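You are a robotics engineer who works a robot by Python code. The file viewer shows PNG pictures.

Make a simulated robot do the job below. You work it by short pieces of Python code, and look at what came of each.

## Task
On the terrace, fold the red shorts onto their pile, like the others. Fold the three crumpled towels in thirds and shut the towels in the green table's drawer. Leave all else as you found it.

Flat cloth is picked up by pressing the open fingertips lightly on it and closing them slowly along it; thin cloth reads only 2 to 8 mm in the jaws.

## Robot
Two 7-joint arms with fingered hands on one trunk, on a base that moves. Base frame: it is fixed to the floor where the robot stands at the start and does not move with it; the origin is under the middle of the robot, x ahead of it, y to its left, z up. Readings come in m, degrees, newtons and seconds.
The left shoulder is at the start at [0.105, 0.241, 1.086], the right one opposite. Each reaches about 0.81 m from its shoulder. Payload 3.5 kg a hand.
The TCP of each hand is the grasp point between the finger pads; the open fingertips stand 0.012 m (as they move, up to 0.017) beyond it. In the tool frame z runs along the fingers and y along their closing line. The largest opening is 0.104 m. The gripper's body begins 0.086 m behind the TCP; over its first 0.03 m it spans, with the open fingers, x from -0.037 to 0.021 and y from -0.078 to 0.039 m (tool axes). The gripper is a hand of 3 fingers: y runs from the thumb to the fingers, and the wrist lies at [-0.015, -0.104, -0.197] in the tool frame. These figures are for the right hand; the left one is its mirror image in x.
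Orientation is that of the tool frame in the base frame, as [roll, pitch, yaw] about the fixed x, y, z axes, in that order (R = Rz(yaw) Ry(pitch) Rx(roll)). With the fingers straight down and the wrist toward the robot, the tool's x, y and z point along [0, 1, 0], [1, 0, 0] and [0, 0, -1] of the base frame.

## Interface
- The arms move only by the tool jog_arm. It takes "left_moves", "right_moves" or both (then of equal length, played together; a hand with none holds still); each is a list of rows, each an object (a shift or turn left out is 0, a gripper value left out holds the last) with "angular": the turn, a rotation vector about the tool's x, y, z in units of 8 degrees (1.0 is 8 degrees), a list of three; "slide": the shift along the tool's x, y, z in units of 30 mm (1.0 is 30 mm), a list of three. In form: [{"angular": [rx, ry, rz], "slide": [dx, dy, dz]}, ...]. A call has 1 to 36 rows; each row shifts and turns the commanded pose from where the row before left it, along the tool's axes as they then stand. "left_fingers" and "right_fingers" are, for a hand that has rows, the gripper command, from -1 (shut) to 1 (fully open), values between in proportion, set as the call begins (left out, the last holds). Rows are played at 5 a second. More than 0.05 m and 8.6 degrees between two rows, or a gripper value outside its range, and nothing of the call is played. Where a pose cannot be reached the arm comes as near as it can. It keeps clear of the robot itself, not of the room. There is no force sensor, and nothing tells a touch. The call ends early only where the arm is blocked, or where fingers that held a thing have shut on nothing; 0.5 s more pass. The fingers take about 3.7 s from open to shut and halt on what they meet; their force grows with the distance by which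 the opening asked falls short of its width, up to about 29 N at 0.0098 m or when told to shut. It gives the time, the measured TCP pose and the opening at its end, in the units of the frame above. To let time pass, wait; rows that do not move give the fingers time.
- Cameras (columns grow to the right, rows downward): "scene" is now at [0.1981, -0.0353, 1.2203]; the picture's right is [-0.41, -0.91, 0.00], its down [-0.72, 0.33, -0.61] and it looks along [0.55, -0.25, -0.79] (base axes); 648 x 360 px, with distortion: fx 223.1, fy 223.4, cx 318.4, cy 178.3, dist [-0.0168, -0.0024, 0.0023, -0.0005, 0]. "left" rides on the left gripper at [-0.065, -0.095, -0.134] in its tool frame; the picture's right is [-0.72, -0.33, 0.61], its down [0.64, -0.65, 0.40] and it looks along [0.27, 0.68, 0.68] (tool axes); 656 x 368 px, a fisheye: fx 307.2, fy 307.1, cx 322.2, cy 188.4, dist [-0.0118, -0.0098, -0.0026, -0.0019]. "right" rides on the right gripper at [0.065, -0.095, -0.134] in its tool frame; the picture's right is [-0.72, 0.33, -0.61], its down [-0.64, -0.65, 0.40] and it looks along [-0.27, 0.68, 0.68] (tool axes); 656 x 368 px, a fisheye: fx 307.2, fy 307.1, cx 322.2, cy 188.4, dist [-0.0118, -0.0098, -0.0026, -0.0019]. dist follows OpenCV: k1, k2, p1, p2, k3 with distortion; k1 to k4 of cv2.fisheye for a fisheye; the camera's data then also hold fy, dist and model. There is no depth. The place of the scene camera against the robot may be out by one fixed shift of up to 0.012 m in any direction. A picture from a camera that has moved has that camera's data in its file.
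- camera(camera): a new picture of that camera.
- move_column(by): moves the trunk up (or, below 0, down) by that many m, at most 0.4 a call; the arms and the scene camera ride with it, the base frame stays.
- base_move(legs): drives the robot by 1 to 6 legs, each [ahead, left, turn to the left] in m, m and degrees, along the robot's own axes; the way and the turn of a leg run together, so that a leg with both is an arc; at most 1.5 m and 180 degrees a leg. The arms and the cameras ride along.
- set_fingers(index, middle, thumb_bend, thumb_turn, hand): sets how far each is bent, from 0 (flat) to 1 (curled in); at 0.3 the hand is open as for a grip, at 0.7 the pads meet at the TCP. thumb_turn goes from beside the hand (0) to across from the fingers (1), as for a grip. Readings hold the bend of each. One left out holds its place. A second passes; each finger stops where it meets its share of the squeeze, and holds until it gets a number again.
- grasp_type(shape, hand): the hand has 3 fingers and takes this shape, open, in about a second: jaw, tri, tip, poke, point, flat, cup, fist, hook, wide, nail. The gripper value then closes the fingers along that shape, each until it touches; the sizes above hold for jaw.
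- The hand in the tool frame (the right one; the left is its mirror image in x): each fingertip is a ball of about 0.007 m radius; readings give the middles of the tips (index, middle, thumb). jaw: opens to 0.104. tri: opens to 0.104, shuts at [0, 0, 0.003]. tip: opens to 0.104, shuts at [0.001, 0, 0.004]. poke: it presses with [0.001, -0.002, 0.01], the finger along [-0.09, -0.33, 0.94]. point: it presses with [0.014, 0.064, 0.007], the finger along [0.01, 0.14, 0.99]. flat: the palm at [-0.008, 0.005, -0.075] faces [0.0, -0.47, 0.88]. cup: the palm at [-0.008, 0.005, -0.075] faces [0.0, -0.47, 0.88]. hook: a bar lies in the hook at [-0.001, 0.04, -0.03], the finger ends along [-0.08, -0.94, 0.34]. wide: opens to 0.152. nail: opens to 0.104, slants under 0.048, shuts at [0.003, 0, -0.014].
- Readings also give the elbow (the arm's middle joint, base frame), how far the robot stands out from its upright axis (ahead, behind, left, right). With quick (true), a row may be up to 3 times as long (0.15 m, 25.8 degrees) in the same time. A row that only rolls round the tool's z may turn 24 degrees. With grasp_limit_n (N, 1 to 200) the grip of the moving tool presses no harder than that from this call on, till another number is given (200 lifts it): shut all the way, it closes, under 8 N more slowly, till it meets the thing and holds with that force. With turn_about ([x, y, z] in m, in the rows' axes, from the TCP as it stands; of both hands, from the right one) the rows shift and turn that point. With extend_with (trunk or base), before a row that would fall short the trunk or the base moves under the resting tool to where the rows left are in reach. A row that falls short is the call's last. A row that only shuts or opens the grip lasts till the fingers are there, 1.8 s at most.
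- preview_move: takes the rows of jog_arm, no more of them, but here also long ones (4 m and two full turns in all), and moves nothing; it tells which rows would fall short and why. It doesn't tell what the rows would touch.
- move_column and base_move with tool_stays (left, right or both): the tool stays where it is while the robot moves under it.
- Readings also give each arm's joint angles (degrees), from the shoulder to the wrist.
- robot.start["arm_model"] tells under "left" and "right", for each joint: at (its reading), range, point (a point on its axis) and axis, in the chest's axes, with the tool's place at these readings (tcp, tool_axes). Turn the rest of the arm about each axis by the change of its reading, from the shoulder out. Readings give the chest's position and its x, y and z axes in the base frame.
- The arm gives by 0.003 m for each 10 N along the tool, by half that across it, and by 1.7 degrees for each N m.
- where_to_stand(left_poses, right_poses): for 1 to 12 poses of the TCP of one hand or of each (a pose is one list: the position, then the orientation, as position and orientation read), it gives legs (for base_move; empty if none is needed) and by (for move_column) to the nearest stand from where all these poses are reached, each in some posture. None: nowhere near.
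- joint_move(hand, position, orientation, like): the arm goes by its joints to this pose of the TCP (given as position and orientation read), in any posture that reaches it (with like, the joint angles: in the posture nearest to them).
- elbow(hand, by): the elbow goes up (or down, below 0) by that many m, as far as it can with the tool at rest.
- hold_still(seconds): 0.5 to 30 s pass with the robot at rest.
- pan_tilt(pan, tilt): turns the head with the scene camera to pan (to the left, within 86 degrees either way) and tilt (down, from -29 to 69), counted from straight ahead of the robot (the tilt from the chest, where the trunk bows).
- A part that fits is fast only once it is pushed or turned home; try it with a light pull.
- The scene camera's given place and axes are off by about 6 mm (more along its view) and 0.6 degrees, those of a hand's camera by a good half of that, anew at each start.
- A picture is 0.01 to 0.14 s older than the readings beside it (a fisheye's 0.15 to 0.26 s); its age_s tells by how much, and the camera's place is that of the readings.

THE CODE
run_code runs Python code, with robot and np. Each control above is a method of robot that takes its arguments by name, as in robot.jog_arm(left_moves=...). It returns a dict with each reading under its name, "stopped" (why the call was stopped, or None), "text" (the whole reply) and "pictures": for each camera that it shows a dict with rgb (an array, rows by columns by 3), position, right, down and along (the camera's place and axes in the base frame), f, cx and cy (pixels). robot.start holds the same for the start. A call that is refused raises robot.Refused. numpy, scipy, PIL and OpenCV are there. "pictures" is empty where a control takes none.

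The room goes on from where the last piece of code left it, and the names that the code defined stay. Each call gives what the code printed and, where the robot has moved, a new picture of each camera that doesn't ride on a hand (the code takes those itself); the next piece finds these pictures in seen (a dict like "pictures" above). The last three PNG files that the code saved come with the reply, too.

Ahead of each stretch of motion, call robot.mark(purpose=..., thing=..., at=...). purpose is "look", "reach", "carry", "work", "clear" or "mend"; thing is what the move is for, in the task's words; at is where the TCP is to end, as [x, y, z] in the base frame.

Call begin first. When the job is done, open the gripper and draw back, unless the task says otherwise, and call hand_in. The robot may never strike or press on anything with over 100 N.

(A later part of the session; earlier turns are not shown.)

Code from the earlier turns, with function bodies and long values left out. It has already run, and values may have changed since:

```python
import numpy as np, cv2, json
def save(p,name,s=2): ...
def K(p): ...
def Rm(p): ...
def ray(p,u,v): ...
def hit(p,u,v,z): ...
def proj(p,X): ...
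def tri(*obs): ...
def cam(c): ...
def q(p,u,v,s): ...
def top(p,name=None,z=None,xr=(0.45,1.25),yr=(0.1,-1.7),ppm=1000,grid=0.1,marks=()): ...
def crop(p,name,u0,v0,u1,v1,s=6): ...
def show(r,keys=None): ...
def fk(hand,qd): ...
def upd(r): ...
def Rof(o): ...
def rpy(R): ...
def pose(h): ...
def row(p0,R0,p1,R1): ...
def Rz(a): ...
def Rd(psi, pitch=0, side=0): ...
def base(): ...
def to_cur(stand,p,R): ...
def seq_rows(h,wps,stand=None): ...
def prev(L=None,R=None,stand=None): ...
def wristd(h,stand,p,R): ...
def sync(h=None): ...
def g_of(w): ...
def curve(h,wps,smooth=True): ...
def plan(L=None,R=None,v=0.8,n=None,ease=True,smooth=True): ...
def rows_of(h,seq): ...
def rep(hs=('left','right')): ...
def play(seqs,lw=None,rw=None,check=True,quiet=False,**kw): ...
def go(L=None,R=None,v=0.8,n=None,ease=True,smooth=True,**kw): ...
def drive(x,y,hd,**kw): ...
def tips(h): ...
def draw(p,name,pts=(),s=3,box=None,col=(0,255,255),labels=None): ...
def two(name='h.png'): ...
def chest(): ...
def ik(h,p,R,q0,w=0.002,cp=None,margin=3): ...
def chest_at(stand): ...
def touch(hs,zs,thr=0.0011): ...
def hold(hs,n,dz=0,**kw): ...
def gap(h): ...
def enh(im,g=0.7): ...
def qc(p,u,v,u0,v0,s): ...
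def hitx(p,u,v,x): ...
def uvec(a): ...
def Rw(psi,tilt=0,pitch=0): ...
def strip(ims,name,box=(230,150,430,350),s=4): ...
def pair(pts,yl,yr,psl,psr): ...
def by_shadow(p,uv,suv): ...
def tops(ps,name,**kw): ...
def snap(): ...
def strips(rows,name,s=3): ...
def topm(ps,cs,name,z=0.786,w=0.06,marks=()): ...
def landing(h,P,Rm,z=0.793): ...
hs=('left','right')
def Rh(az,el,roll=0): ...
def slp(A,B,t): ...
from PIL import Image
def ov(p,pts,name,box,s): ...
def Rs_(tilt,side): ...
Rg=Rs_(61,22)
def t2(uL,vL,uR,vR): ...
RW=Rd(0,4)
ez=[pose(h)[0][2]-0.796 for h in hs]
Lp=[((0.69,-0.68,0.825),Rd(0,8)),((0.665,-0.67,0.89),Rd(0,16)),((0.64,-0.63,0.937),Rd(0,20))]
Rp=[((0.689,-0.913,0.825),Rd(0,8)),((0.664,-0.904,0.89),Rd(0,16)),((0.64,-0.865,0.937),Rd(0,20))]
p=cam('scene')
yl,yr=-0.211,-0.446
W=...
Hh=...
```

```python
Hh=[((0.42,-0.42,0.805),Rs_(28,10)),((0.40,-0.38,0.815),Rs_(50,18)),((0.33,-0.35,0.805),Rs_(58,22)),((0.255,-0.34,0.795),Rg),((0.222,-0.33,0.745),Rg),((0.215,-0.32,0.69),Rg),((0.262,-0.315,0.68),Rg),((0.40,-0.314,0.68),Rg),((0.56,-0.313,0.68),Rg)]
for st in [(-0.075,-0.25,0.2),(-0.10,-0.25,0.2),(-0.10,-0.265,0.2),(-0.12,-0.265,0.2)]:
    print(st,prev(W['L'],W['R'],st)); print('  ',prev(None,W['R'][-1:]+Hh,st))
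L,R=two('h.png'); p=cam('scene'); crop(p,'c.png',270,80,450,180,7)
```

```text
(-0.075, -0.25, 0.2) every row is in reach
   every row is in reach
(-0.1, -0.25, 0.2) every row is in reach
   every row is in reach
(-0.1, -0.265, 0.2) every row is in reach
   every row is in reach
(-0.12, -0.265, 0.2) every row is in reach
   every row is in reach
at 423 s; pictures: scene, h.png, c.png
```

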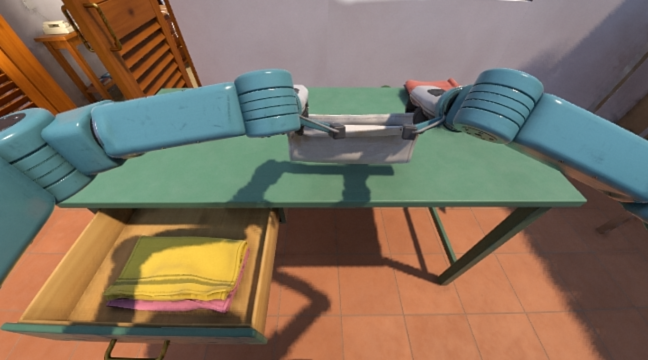

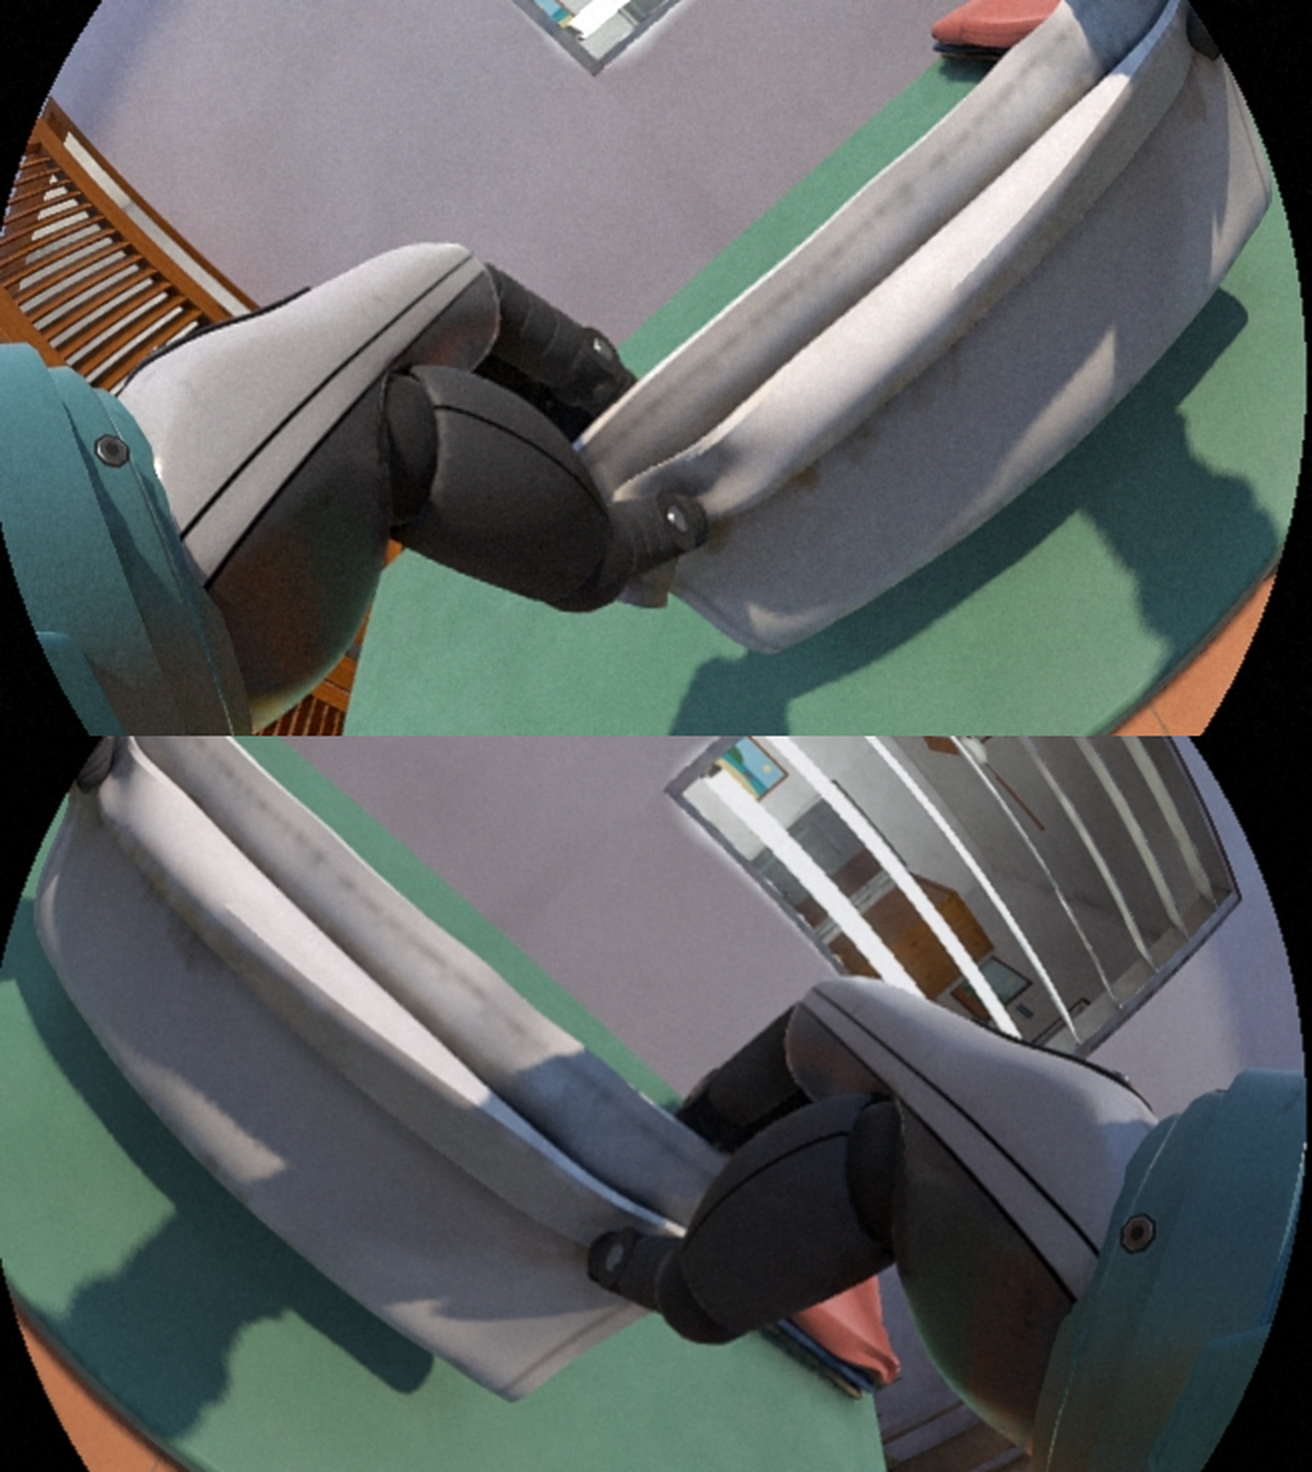

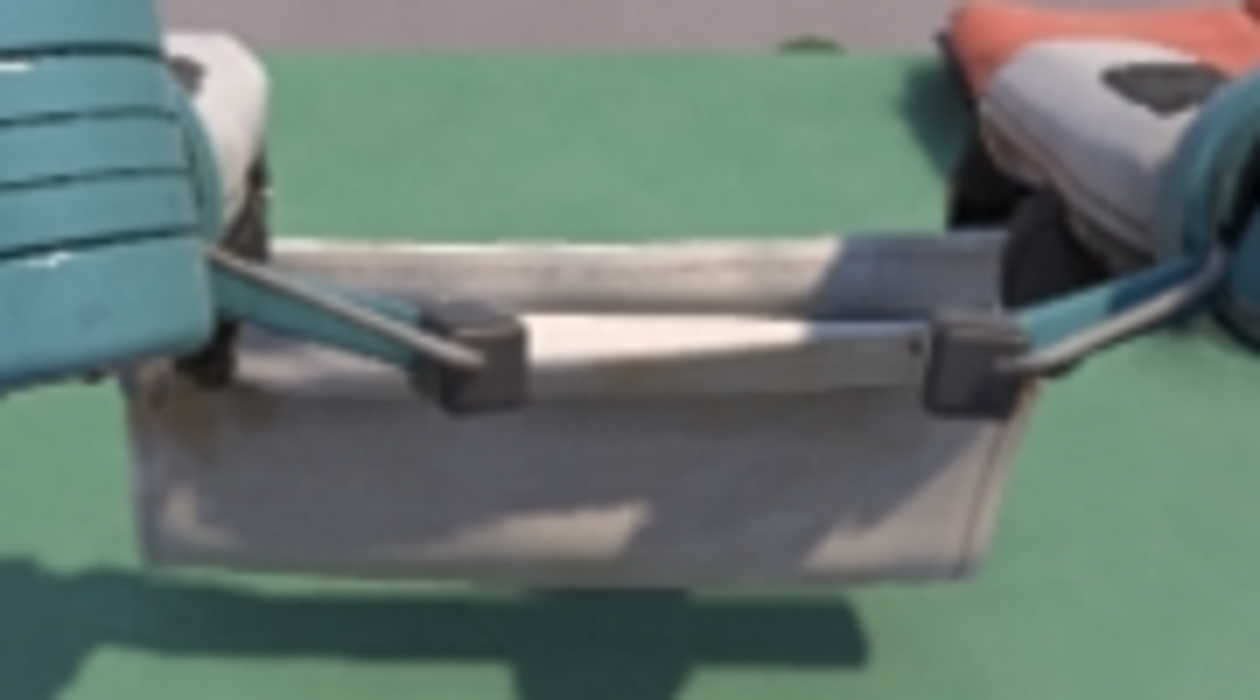

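```python
print(tri(q(L,770,651,2),qc(p,148,562,270,80,7))); print(tri(q(R,512,1400-736,2),qc(p,975,572,270,80,7)))
print(t2(770,651,38,930),t2(1270,205,512,1400))
r=drive(-0.095,-0.264,0.2)
rep()
L,R=two('h.png'); p=cam('scene'); save(p,'s.png',2)
```

```text
(array([ 0.6358, -0.6064,  0.8512]), [0.0002, 0.0002])
(array([ 0.6211, -0.8852,  0.8628]), [0.0023, 0.0023])
(array([ 0.6534, -0.5951,  0.8287]), [0.0008, 0.0008]) (array([ 0.6383, -0.8956,  0.8354]), [0.0014, 0.0014])
base [-0.0928 -0.2688 -0.2   ] None
left [ 0.5186 -0.2257  0.9369] [160.2, 0.2, 89.3] w 0.0059 err mm [0. 0. 0.] elbow [0.298, 0.065, 1.055] q [97.0, 23.2, -82.0, 108.3, 29.5, -88.5, 80.8]
right [ 0.5169 -0.4603  0.9369] [160.2, 0.2, 89.7] w 0.0099 err mm [0. 0. 0.] elbow [0.224, -0.715, 1.023] q [84.6, 47.8, -66.5, 119.5, 30.9, -80.5, 66.1]
at 426 s; pictures: scene, h.png, s.png
```

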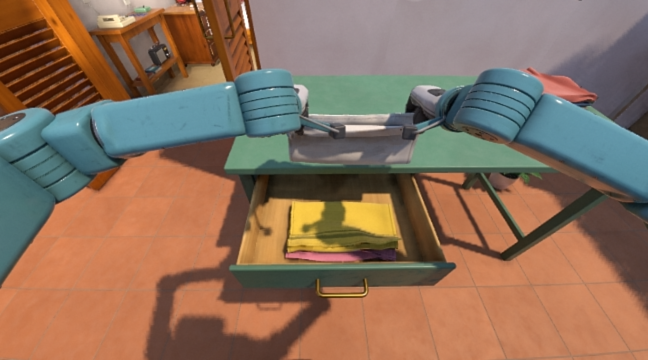

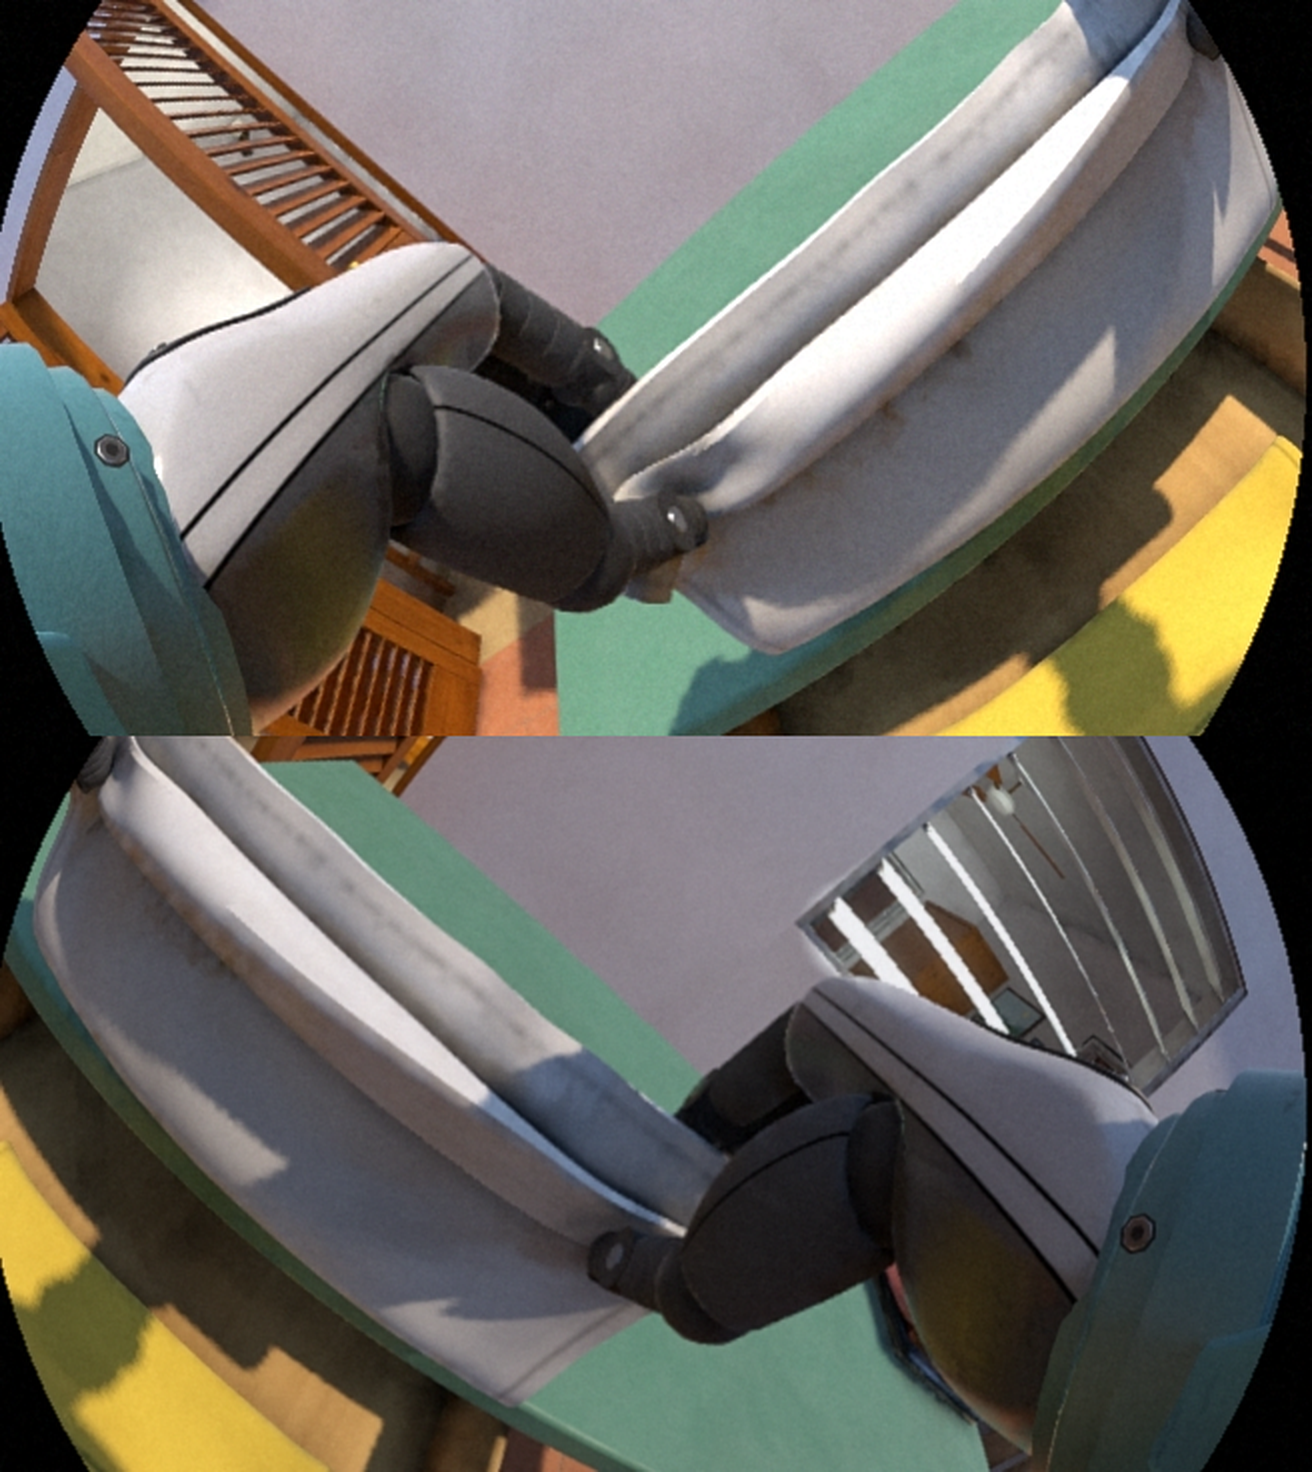

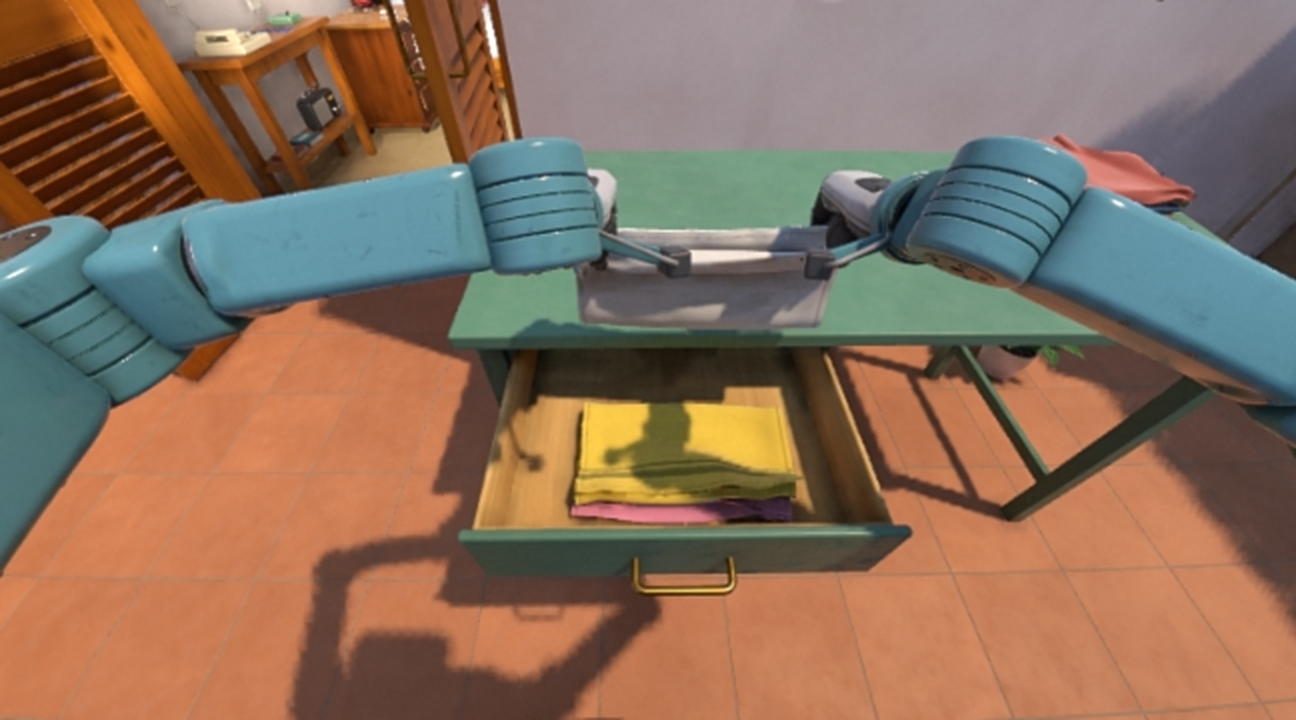

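```python
top(p,'t.png',z=0.665,xr=(0.24,0.58),yr=(-0.08,-0.58),ppm=2000,grid=0.05)
print(hit(p,636/2,591/2,0.683),hit(p,733/2,590/2,0.683))
```

```text
[ 0.25421583 -0.26704075  0.683     ] [ 0.25517484 -0.37538387  0.683     ]
at 426 s; pictures: t.png
```

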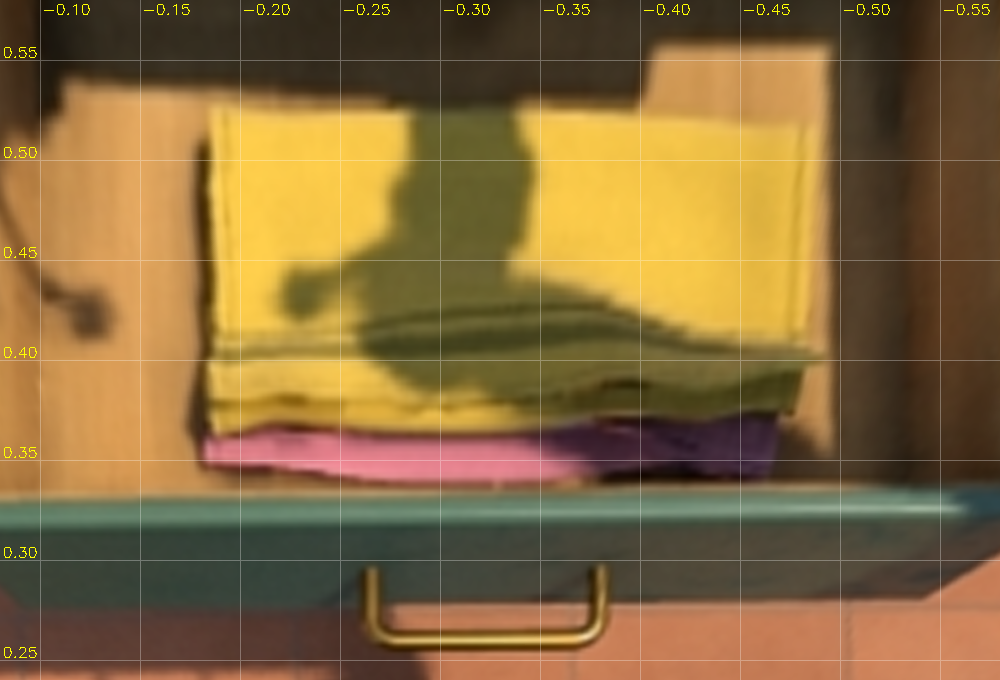

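```python
crop(p,'c.png',275,190,415,275,9)
```

```text
at 426 s; pictures: c.png
```

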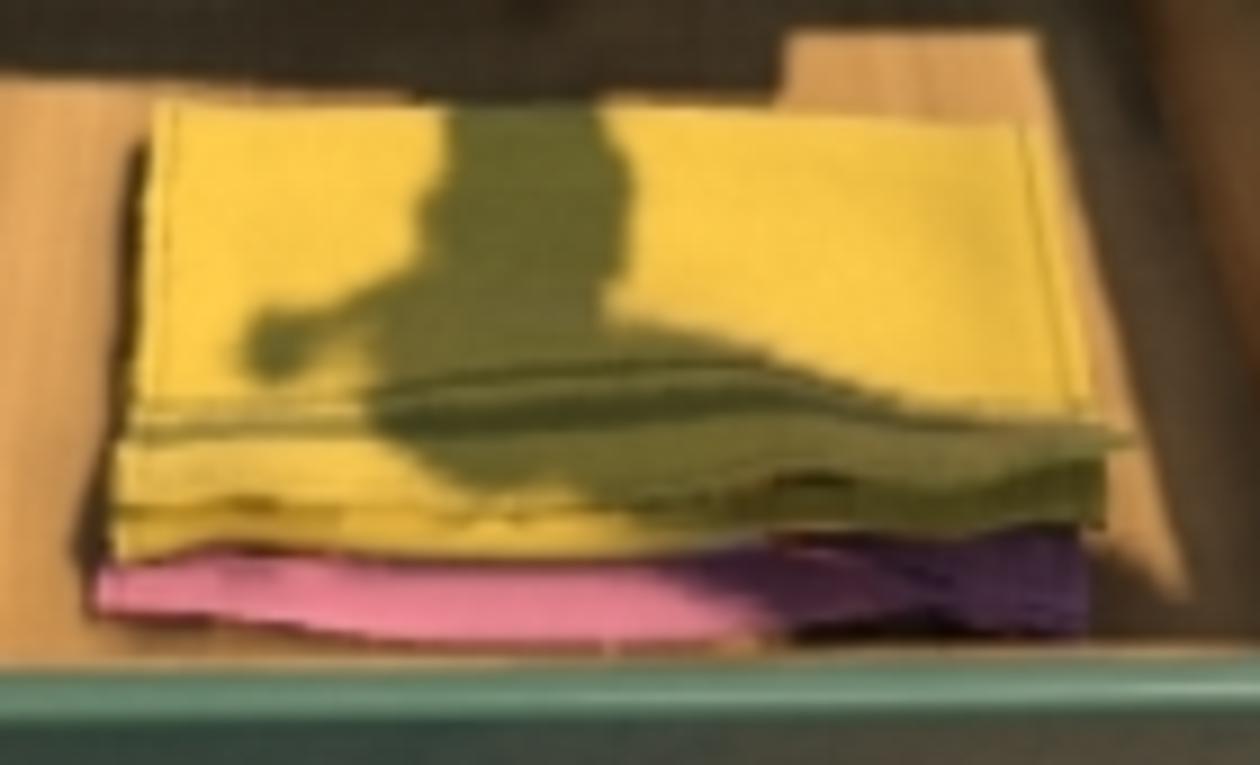

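```python
yl,yr=-0.214,-0.449
W=pair([(0.508,0.89,18),(0.504,0.83,19),(0.502,0.79,20),(0.494,0.772,22),(0.47,0.755,22),(0.44,0.735,21),(0.41,0.716,18)],yl,yr,0,0)
r=go(**W,v=0.55)
L,R=two('h.png'); p=cam('scene'); save(p,'s.png',2)
```

```text
left [ 0.4092 -0.2144  0.7157] [161.9, 0.0, 90.1] w 0.0057 err mm [-0.8 -0.4 -0.3] elbow [0.248, 0.075, 0.926] q [71.1, 25.1, -100.0, 114.4, -2.1, -89.3, 99.1]
right [ 0.4099 -0.4489  0.7169] [161.7, -0.1, 90.2] w 0.0095 err mm [-0.1  0.1  0.9] elbow [0.155, -0.723, 0.926] q [54.8, 50.4, -81.7, 124.3, -8.3, -72.8, 87.1]
at 430 s; pictures: scene, h.png, s.png
```

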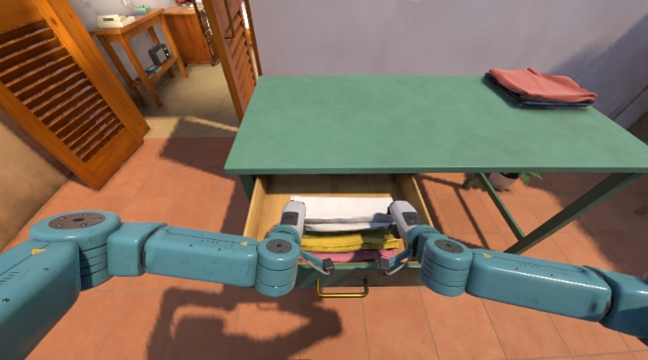

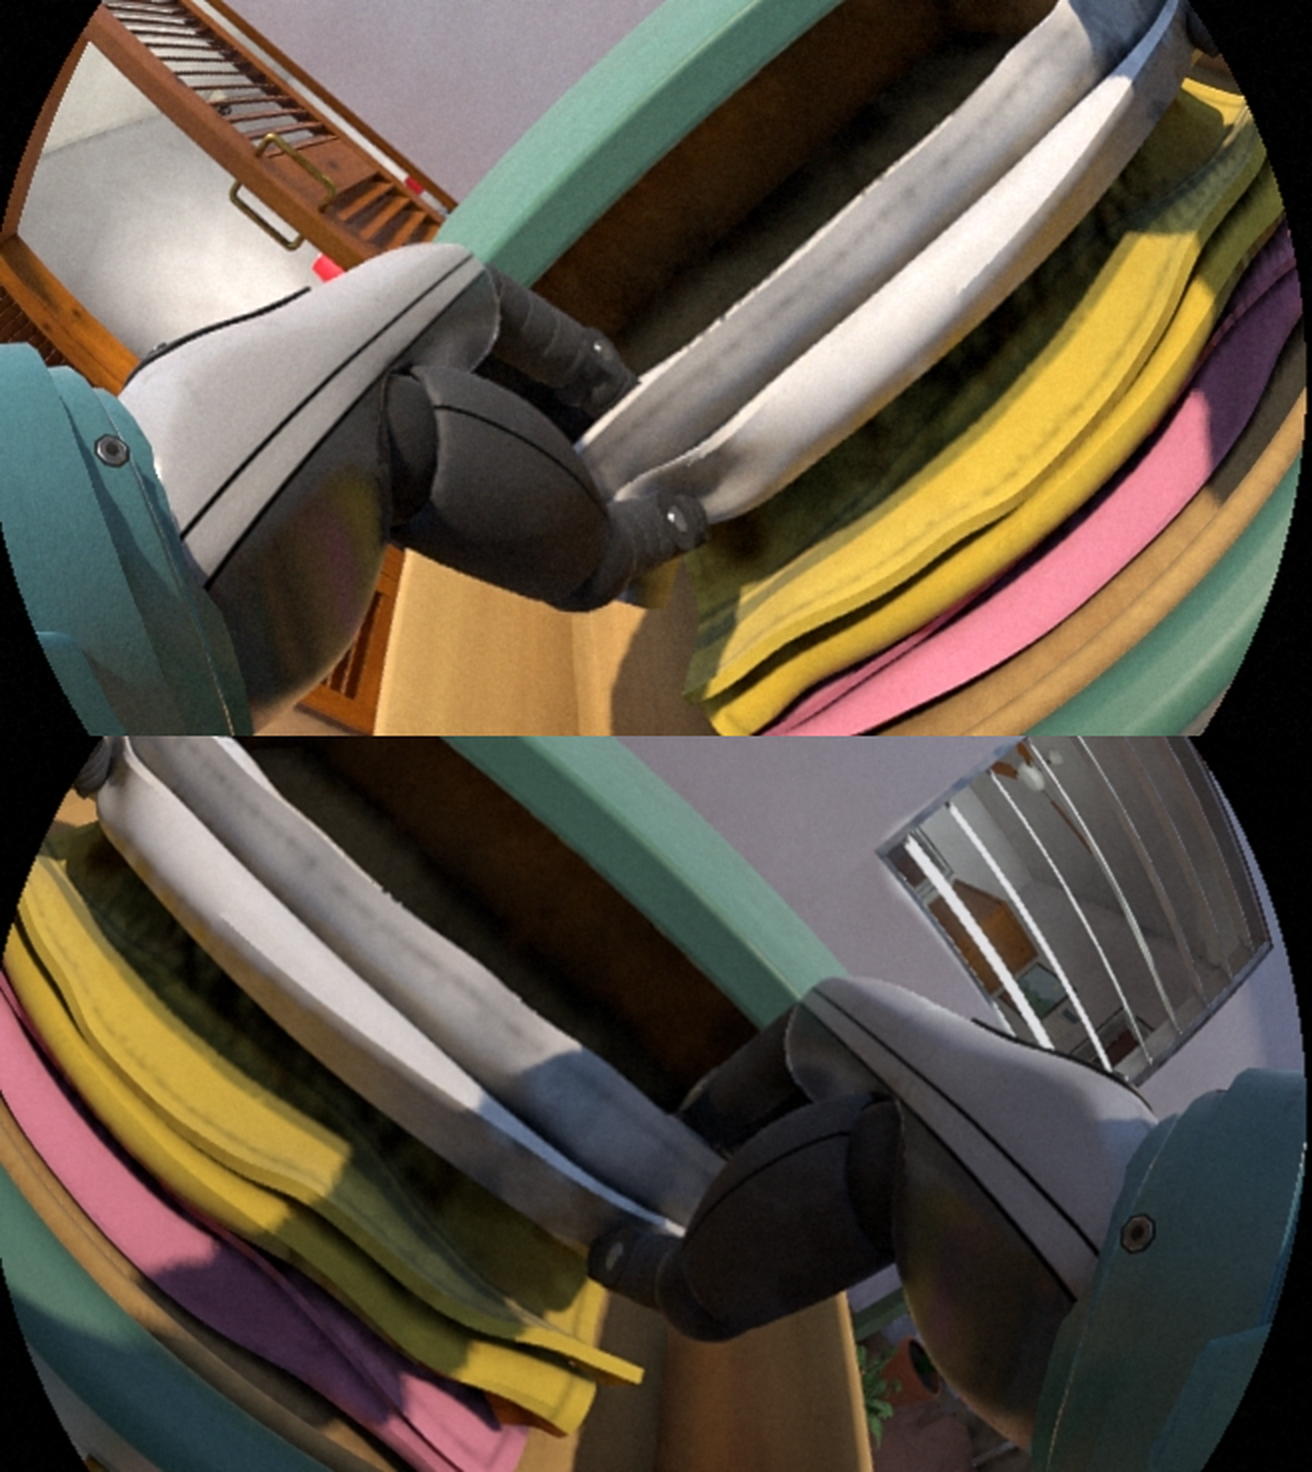

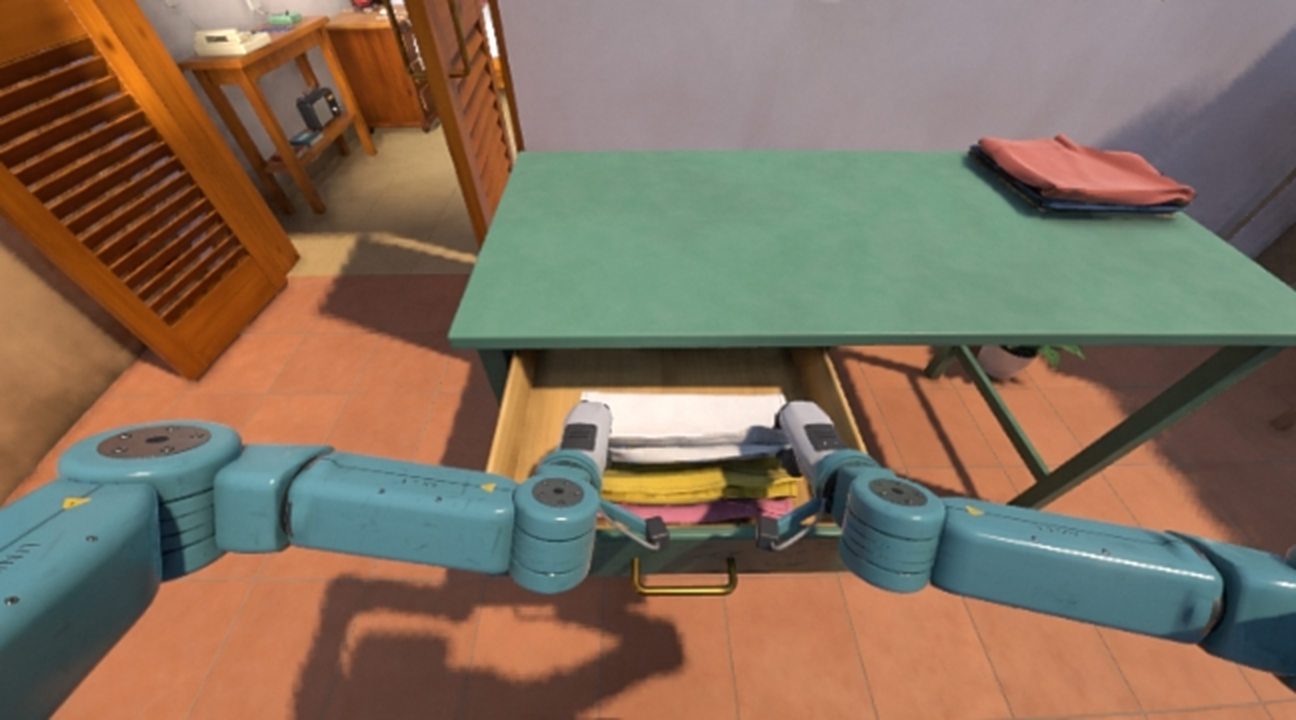

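```python
W=pair([(0.403,0.708,15)],yl,yr,0,0)
r=go(**W,n=2)
robot.mark(purpose='clear',thing='white towel',at=[0.378,-0.331,0.712])
hold(hs,4,lw=0.055,rw=0.055)
W=pair([(0.39,0.709,6),(0.376,0.712,-2)],yl,yr,0,0)
r=go(**W,n=5)
L,R=two('h.png'); p=cam('scene'); save(p,'s.png',2)
```

```text
left [ 0.402  -0.2144  0.7086] [164.9, 0.0, 90.1] w 0.0053 err mm [-1.  -0.4  0.6] elbow [0.248, 0.075, 0.928] q [71.3, 25.1, -100.1, 114.1, 1.1, -88.6, 99.2]
right [ 0.4033 -0.4487  0.7089] [164.8, -0.1, 90.3] w 0.0086 err mm [0.3 0.3 0.9] elbow [0.155, -0.722, 0.927] q [55.0, 50.2, -81.7, 123.8, -4.7, -72.6, 86.0]
left [ 0.4021 -0.2143  0.7089] [164.9, 0.0, 90.1] w 0.0559 err mm [-0.9 -0.3  0.9] elbow [0.248, 0.075, 0.928] q [71.3, 25.1, -100.1, 114.2, 1.1, -88.6, 99.2]
right [ 0.4033 -0.4488  0.7091] [164.8, -0.1, 90.2] w 0.0552 err mm [0.3 0.2 1.1] elbow [0.155, -0.722, 0.927] q [55.0, 50.2, -81.6, 123.8, -4.7, -72.6, 86.0]
left [ 0.3756 -0.2144  0.7131] [-178.2, 0.1, 90.1] w 0.0557 err mm [-0.4 -0.4  1.1] elbow [0.256, 0.078, 0.943] q [73.9, 25.9, -93.2, 115.0, 23.4, -87.9, 92.4]
right [ 0.376  -0.4491  0.7124] [-178.3, -0.2, 90.2] w 0.0552 err mm [ 0.  -0.1  0.4] elbow [0.171, -0.722, 0.943] q [60.6, 50.2, -78.1, 124.7, 21.1, -77.2, 77.1]
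at 434 s; pictures: scene, h.png, s.png
```

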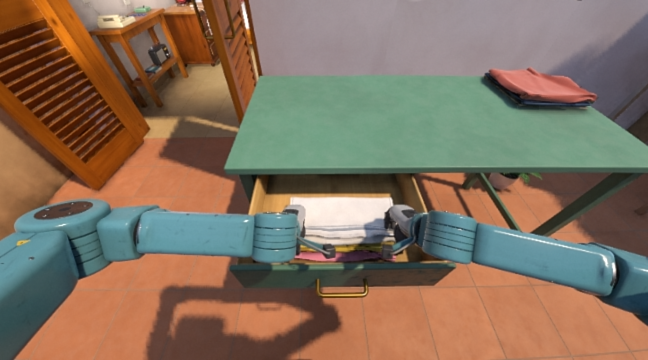

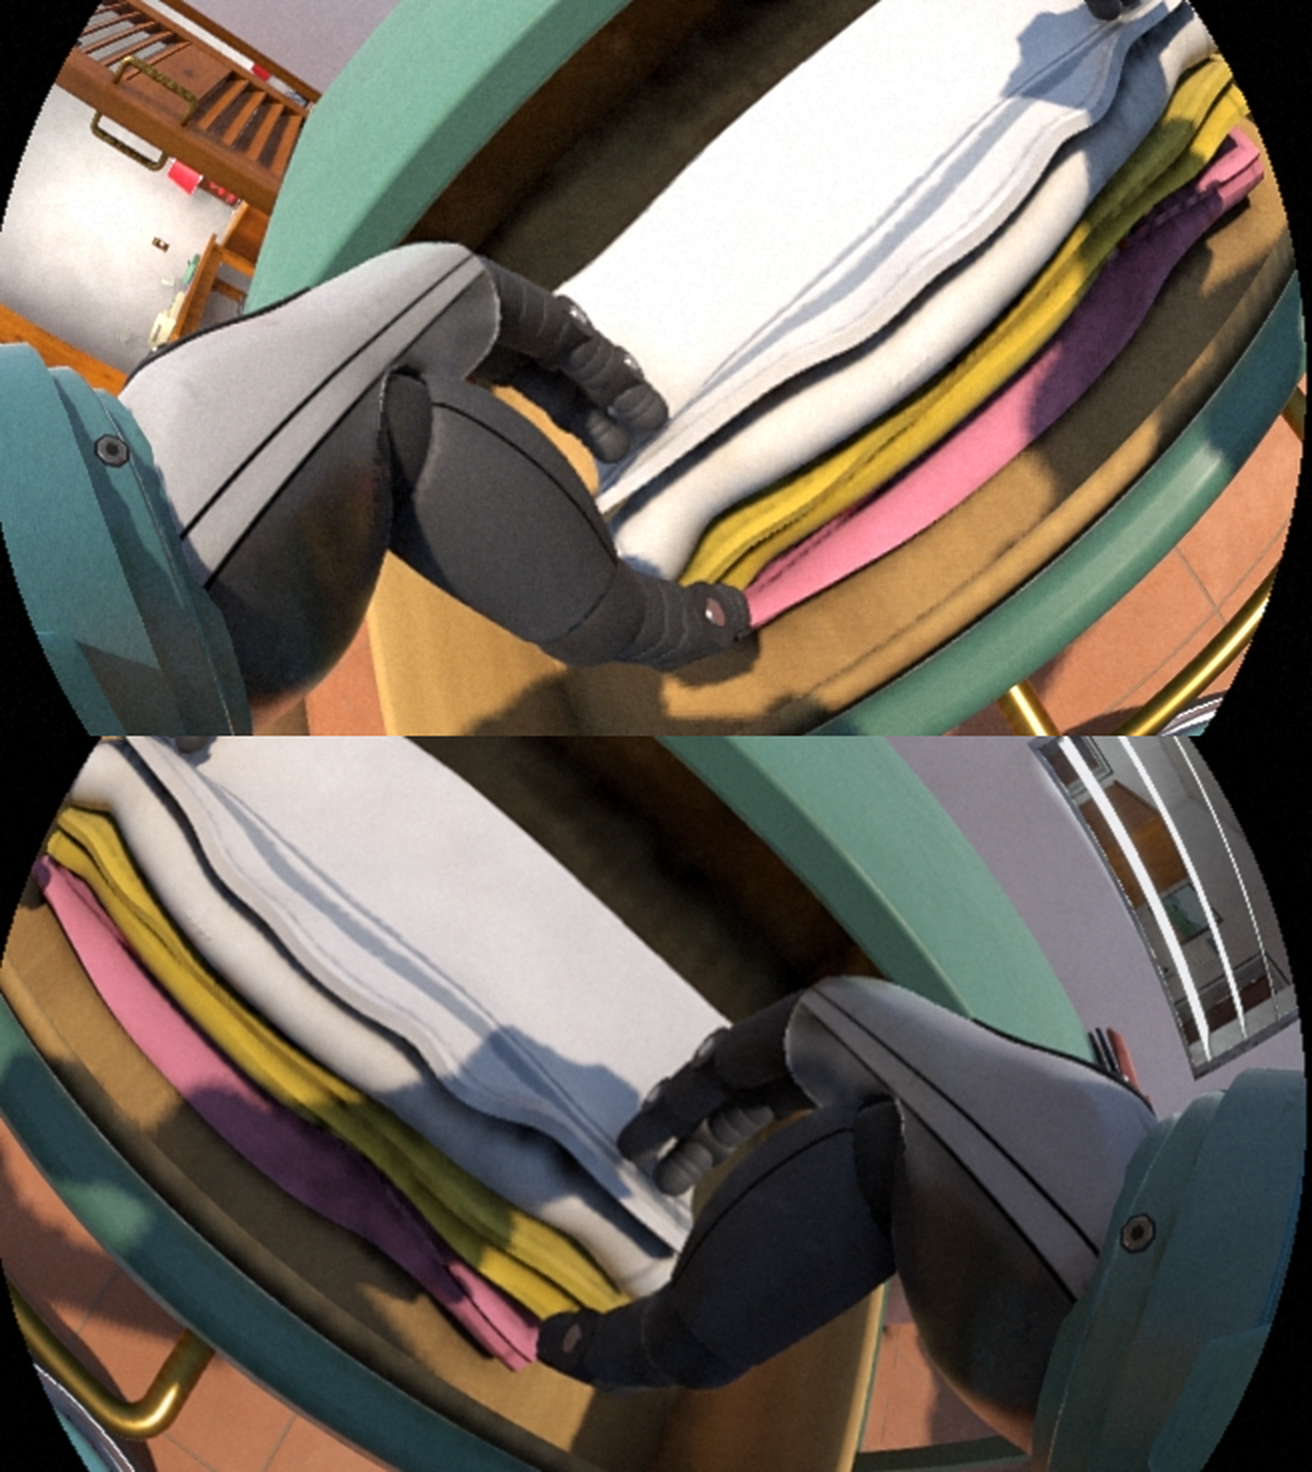

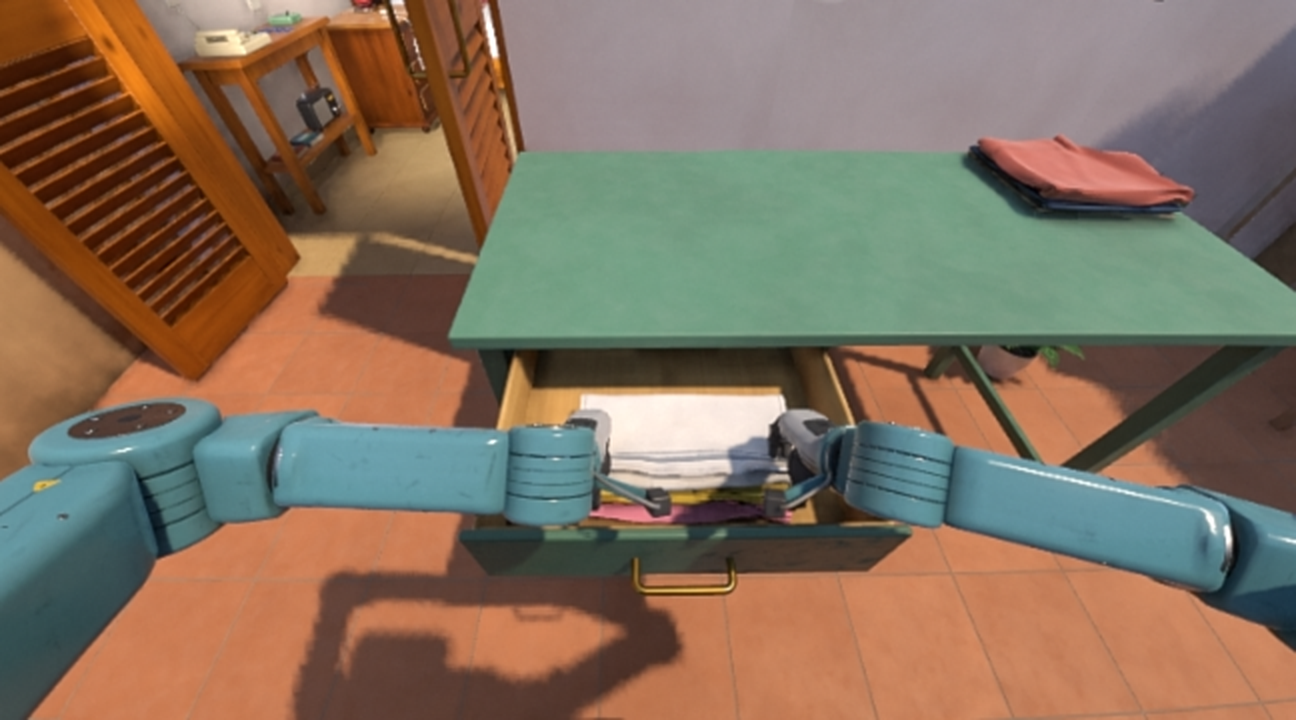

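```python
ims=[]
for z in (0.70,0.715):
    tops([L,R],'t.png',z=z,xr=(0.33,0.53),yr=(-0.18,-0.48),ppm=2500,grid=0.02)
    ims.append(np.array(Image.open('t.png')))
Image.fromarray(np.vstack(ims)).save('t.png')
print(tips('left'),tips('right'))
```

```text
[[ 0.41077679 -0.22034699  0.70830351]
 [ 0.40993845 -0.20354894  0.70799946]
 [ 0.3395304  -0.21476586  0.7114327 ]] [[ 0.41013682 -0.44316228  0.70710462]
 [ 0.41052082 -0.4604637   0.70783497]
 [ 0.33983075 -0.44941987  0.71057154]]
at 434 s; pictures: t.png
```

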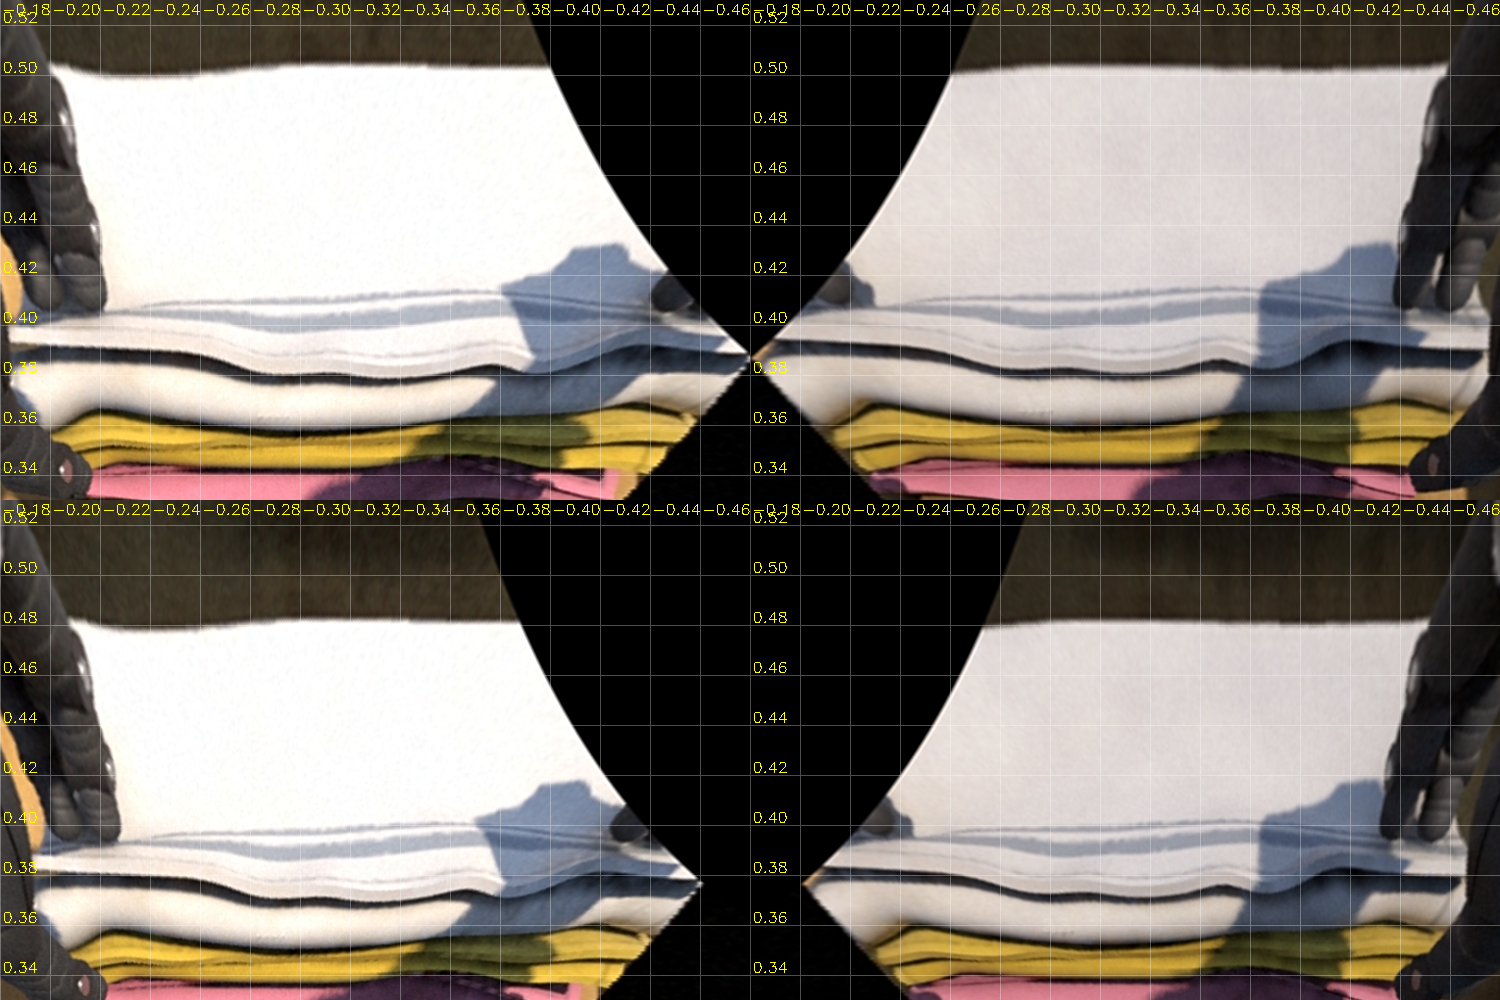

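```python
Lp=[((0.363,yl,0.714),Rw(0,-8)),((0.352,yl,0.716),Rw(0,-13))]
Rp=[((0.363,yr,0.714),Rw(0,-8)),((0.352,yr,0.716),Rw(0,-13))]
r=go(L=Lp,R=Rp,n=5,lw=0.036,rw=0.036)
L,R=two('h0.png')
r=go(L=[((0.36,yl,0.745),Rw(0,-10)),((0.41,yl+0.02,0.80),Rw(0,5))],R=[((0.36,yr,0.745),Rw(0,-10)),((0.41,yr+0.005,0.80),Rw(0,10))],v=0.6)
L,R=two('h.png'); p=cam('scene'); crop(p,'c.png',265,165,425,285,8)
```

```text
left [ 0.3515 -0.2142  0.7167] [-166.9, 0.1, 90.1] w 0.0354 err mm [-0.5 -0.2  0.7] elbow [0.258, 0.0781, 0.946] q [74.2, 25.9, -88.7, 113.9, 37.1, -89.0, 88.0]
right [ 0.3521 -0.4487  0.7169] [-167.2, 0.2, 90.2] w 0.0363 err mm [0.1 0.3 0.9] elbow [0.181, -0.719, 0.95] q [63.5, 49.3, -76.1, 123.6, 36.0, -81.9, 72.7]
left [ 0.4098 -0.1943  0.8004] [175.0, -0.2, 90.0] w 0.0354 err mm [-0.2 -0.3  0.4] elbow [0.267, 0.099, 0.985] q [82.1, 30.2, -87.5, 122.2, 27.5, -92.9, 88.9]
right [ 0.4101 -0.4443  0.8003] [170.0, 0.2, 90.1] w 0.0363 err mm [ 0.1 -0.3  0.3] elbow [0.186, -0.725, 0.966] q [67.6, 50.8, -74.6, 132.2, 18.7, -84.0, 77.6]
at 437 s; pictures: scene, h0.png, h.png, c.png
```

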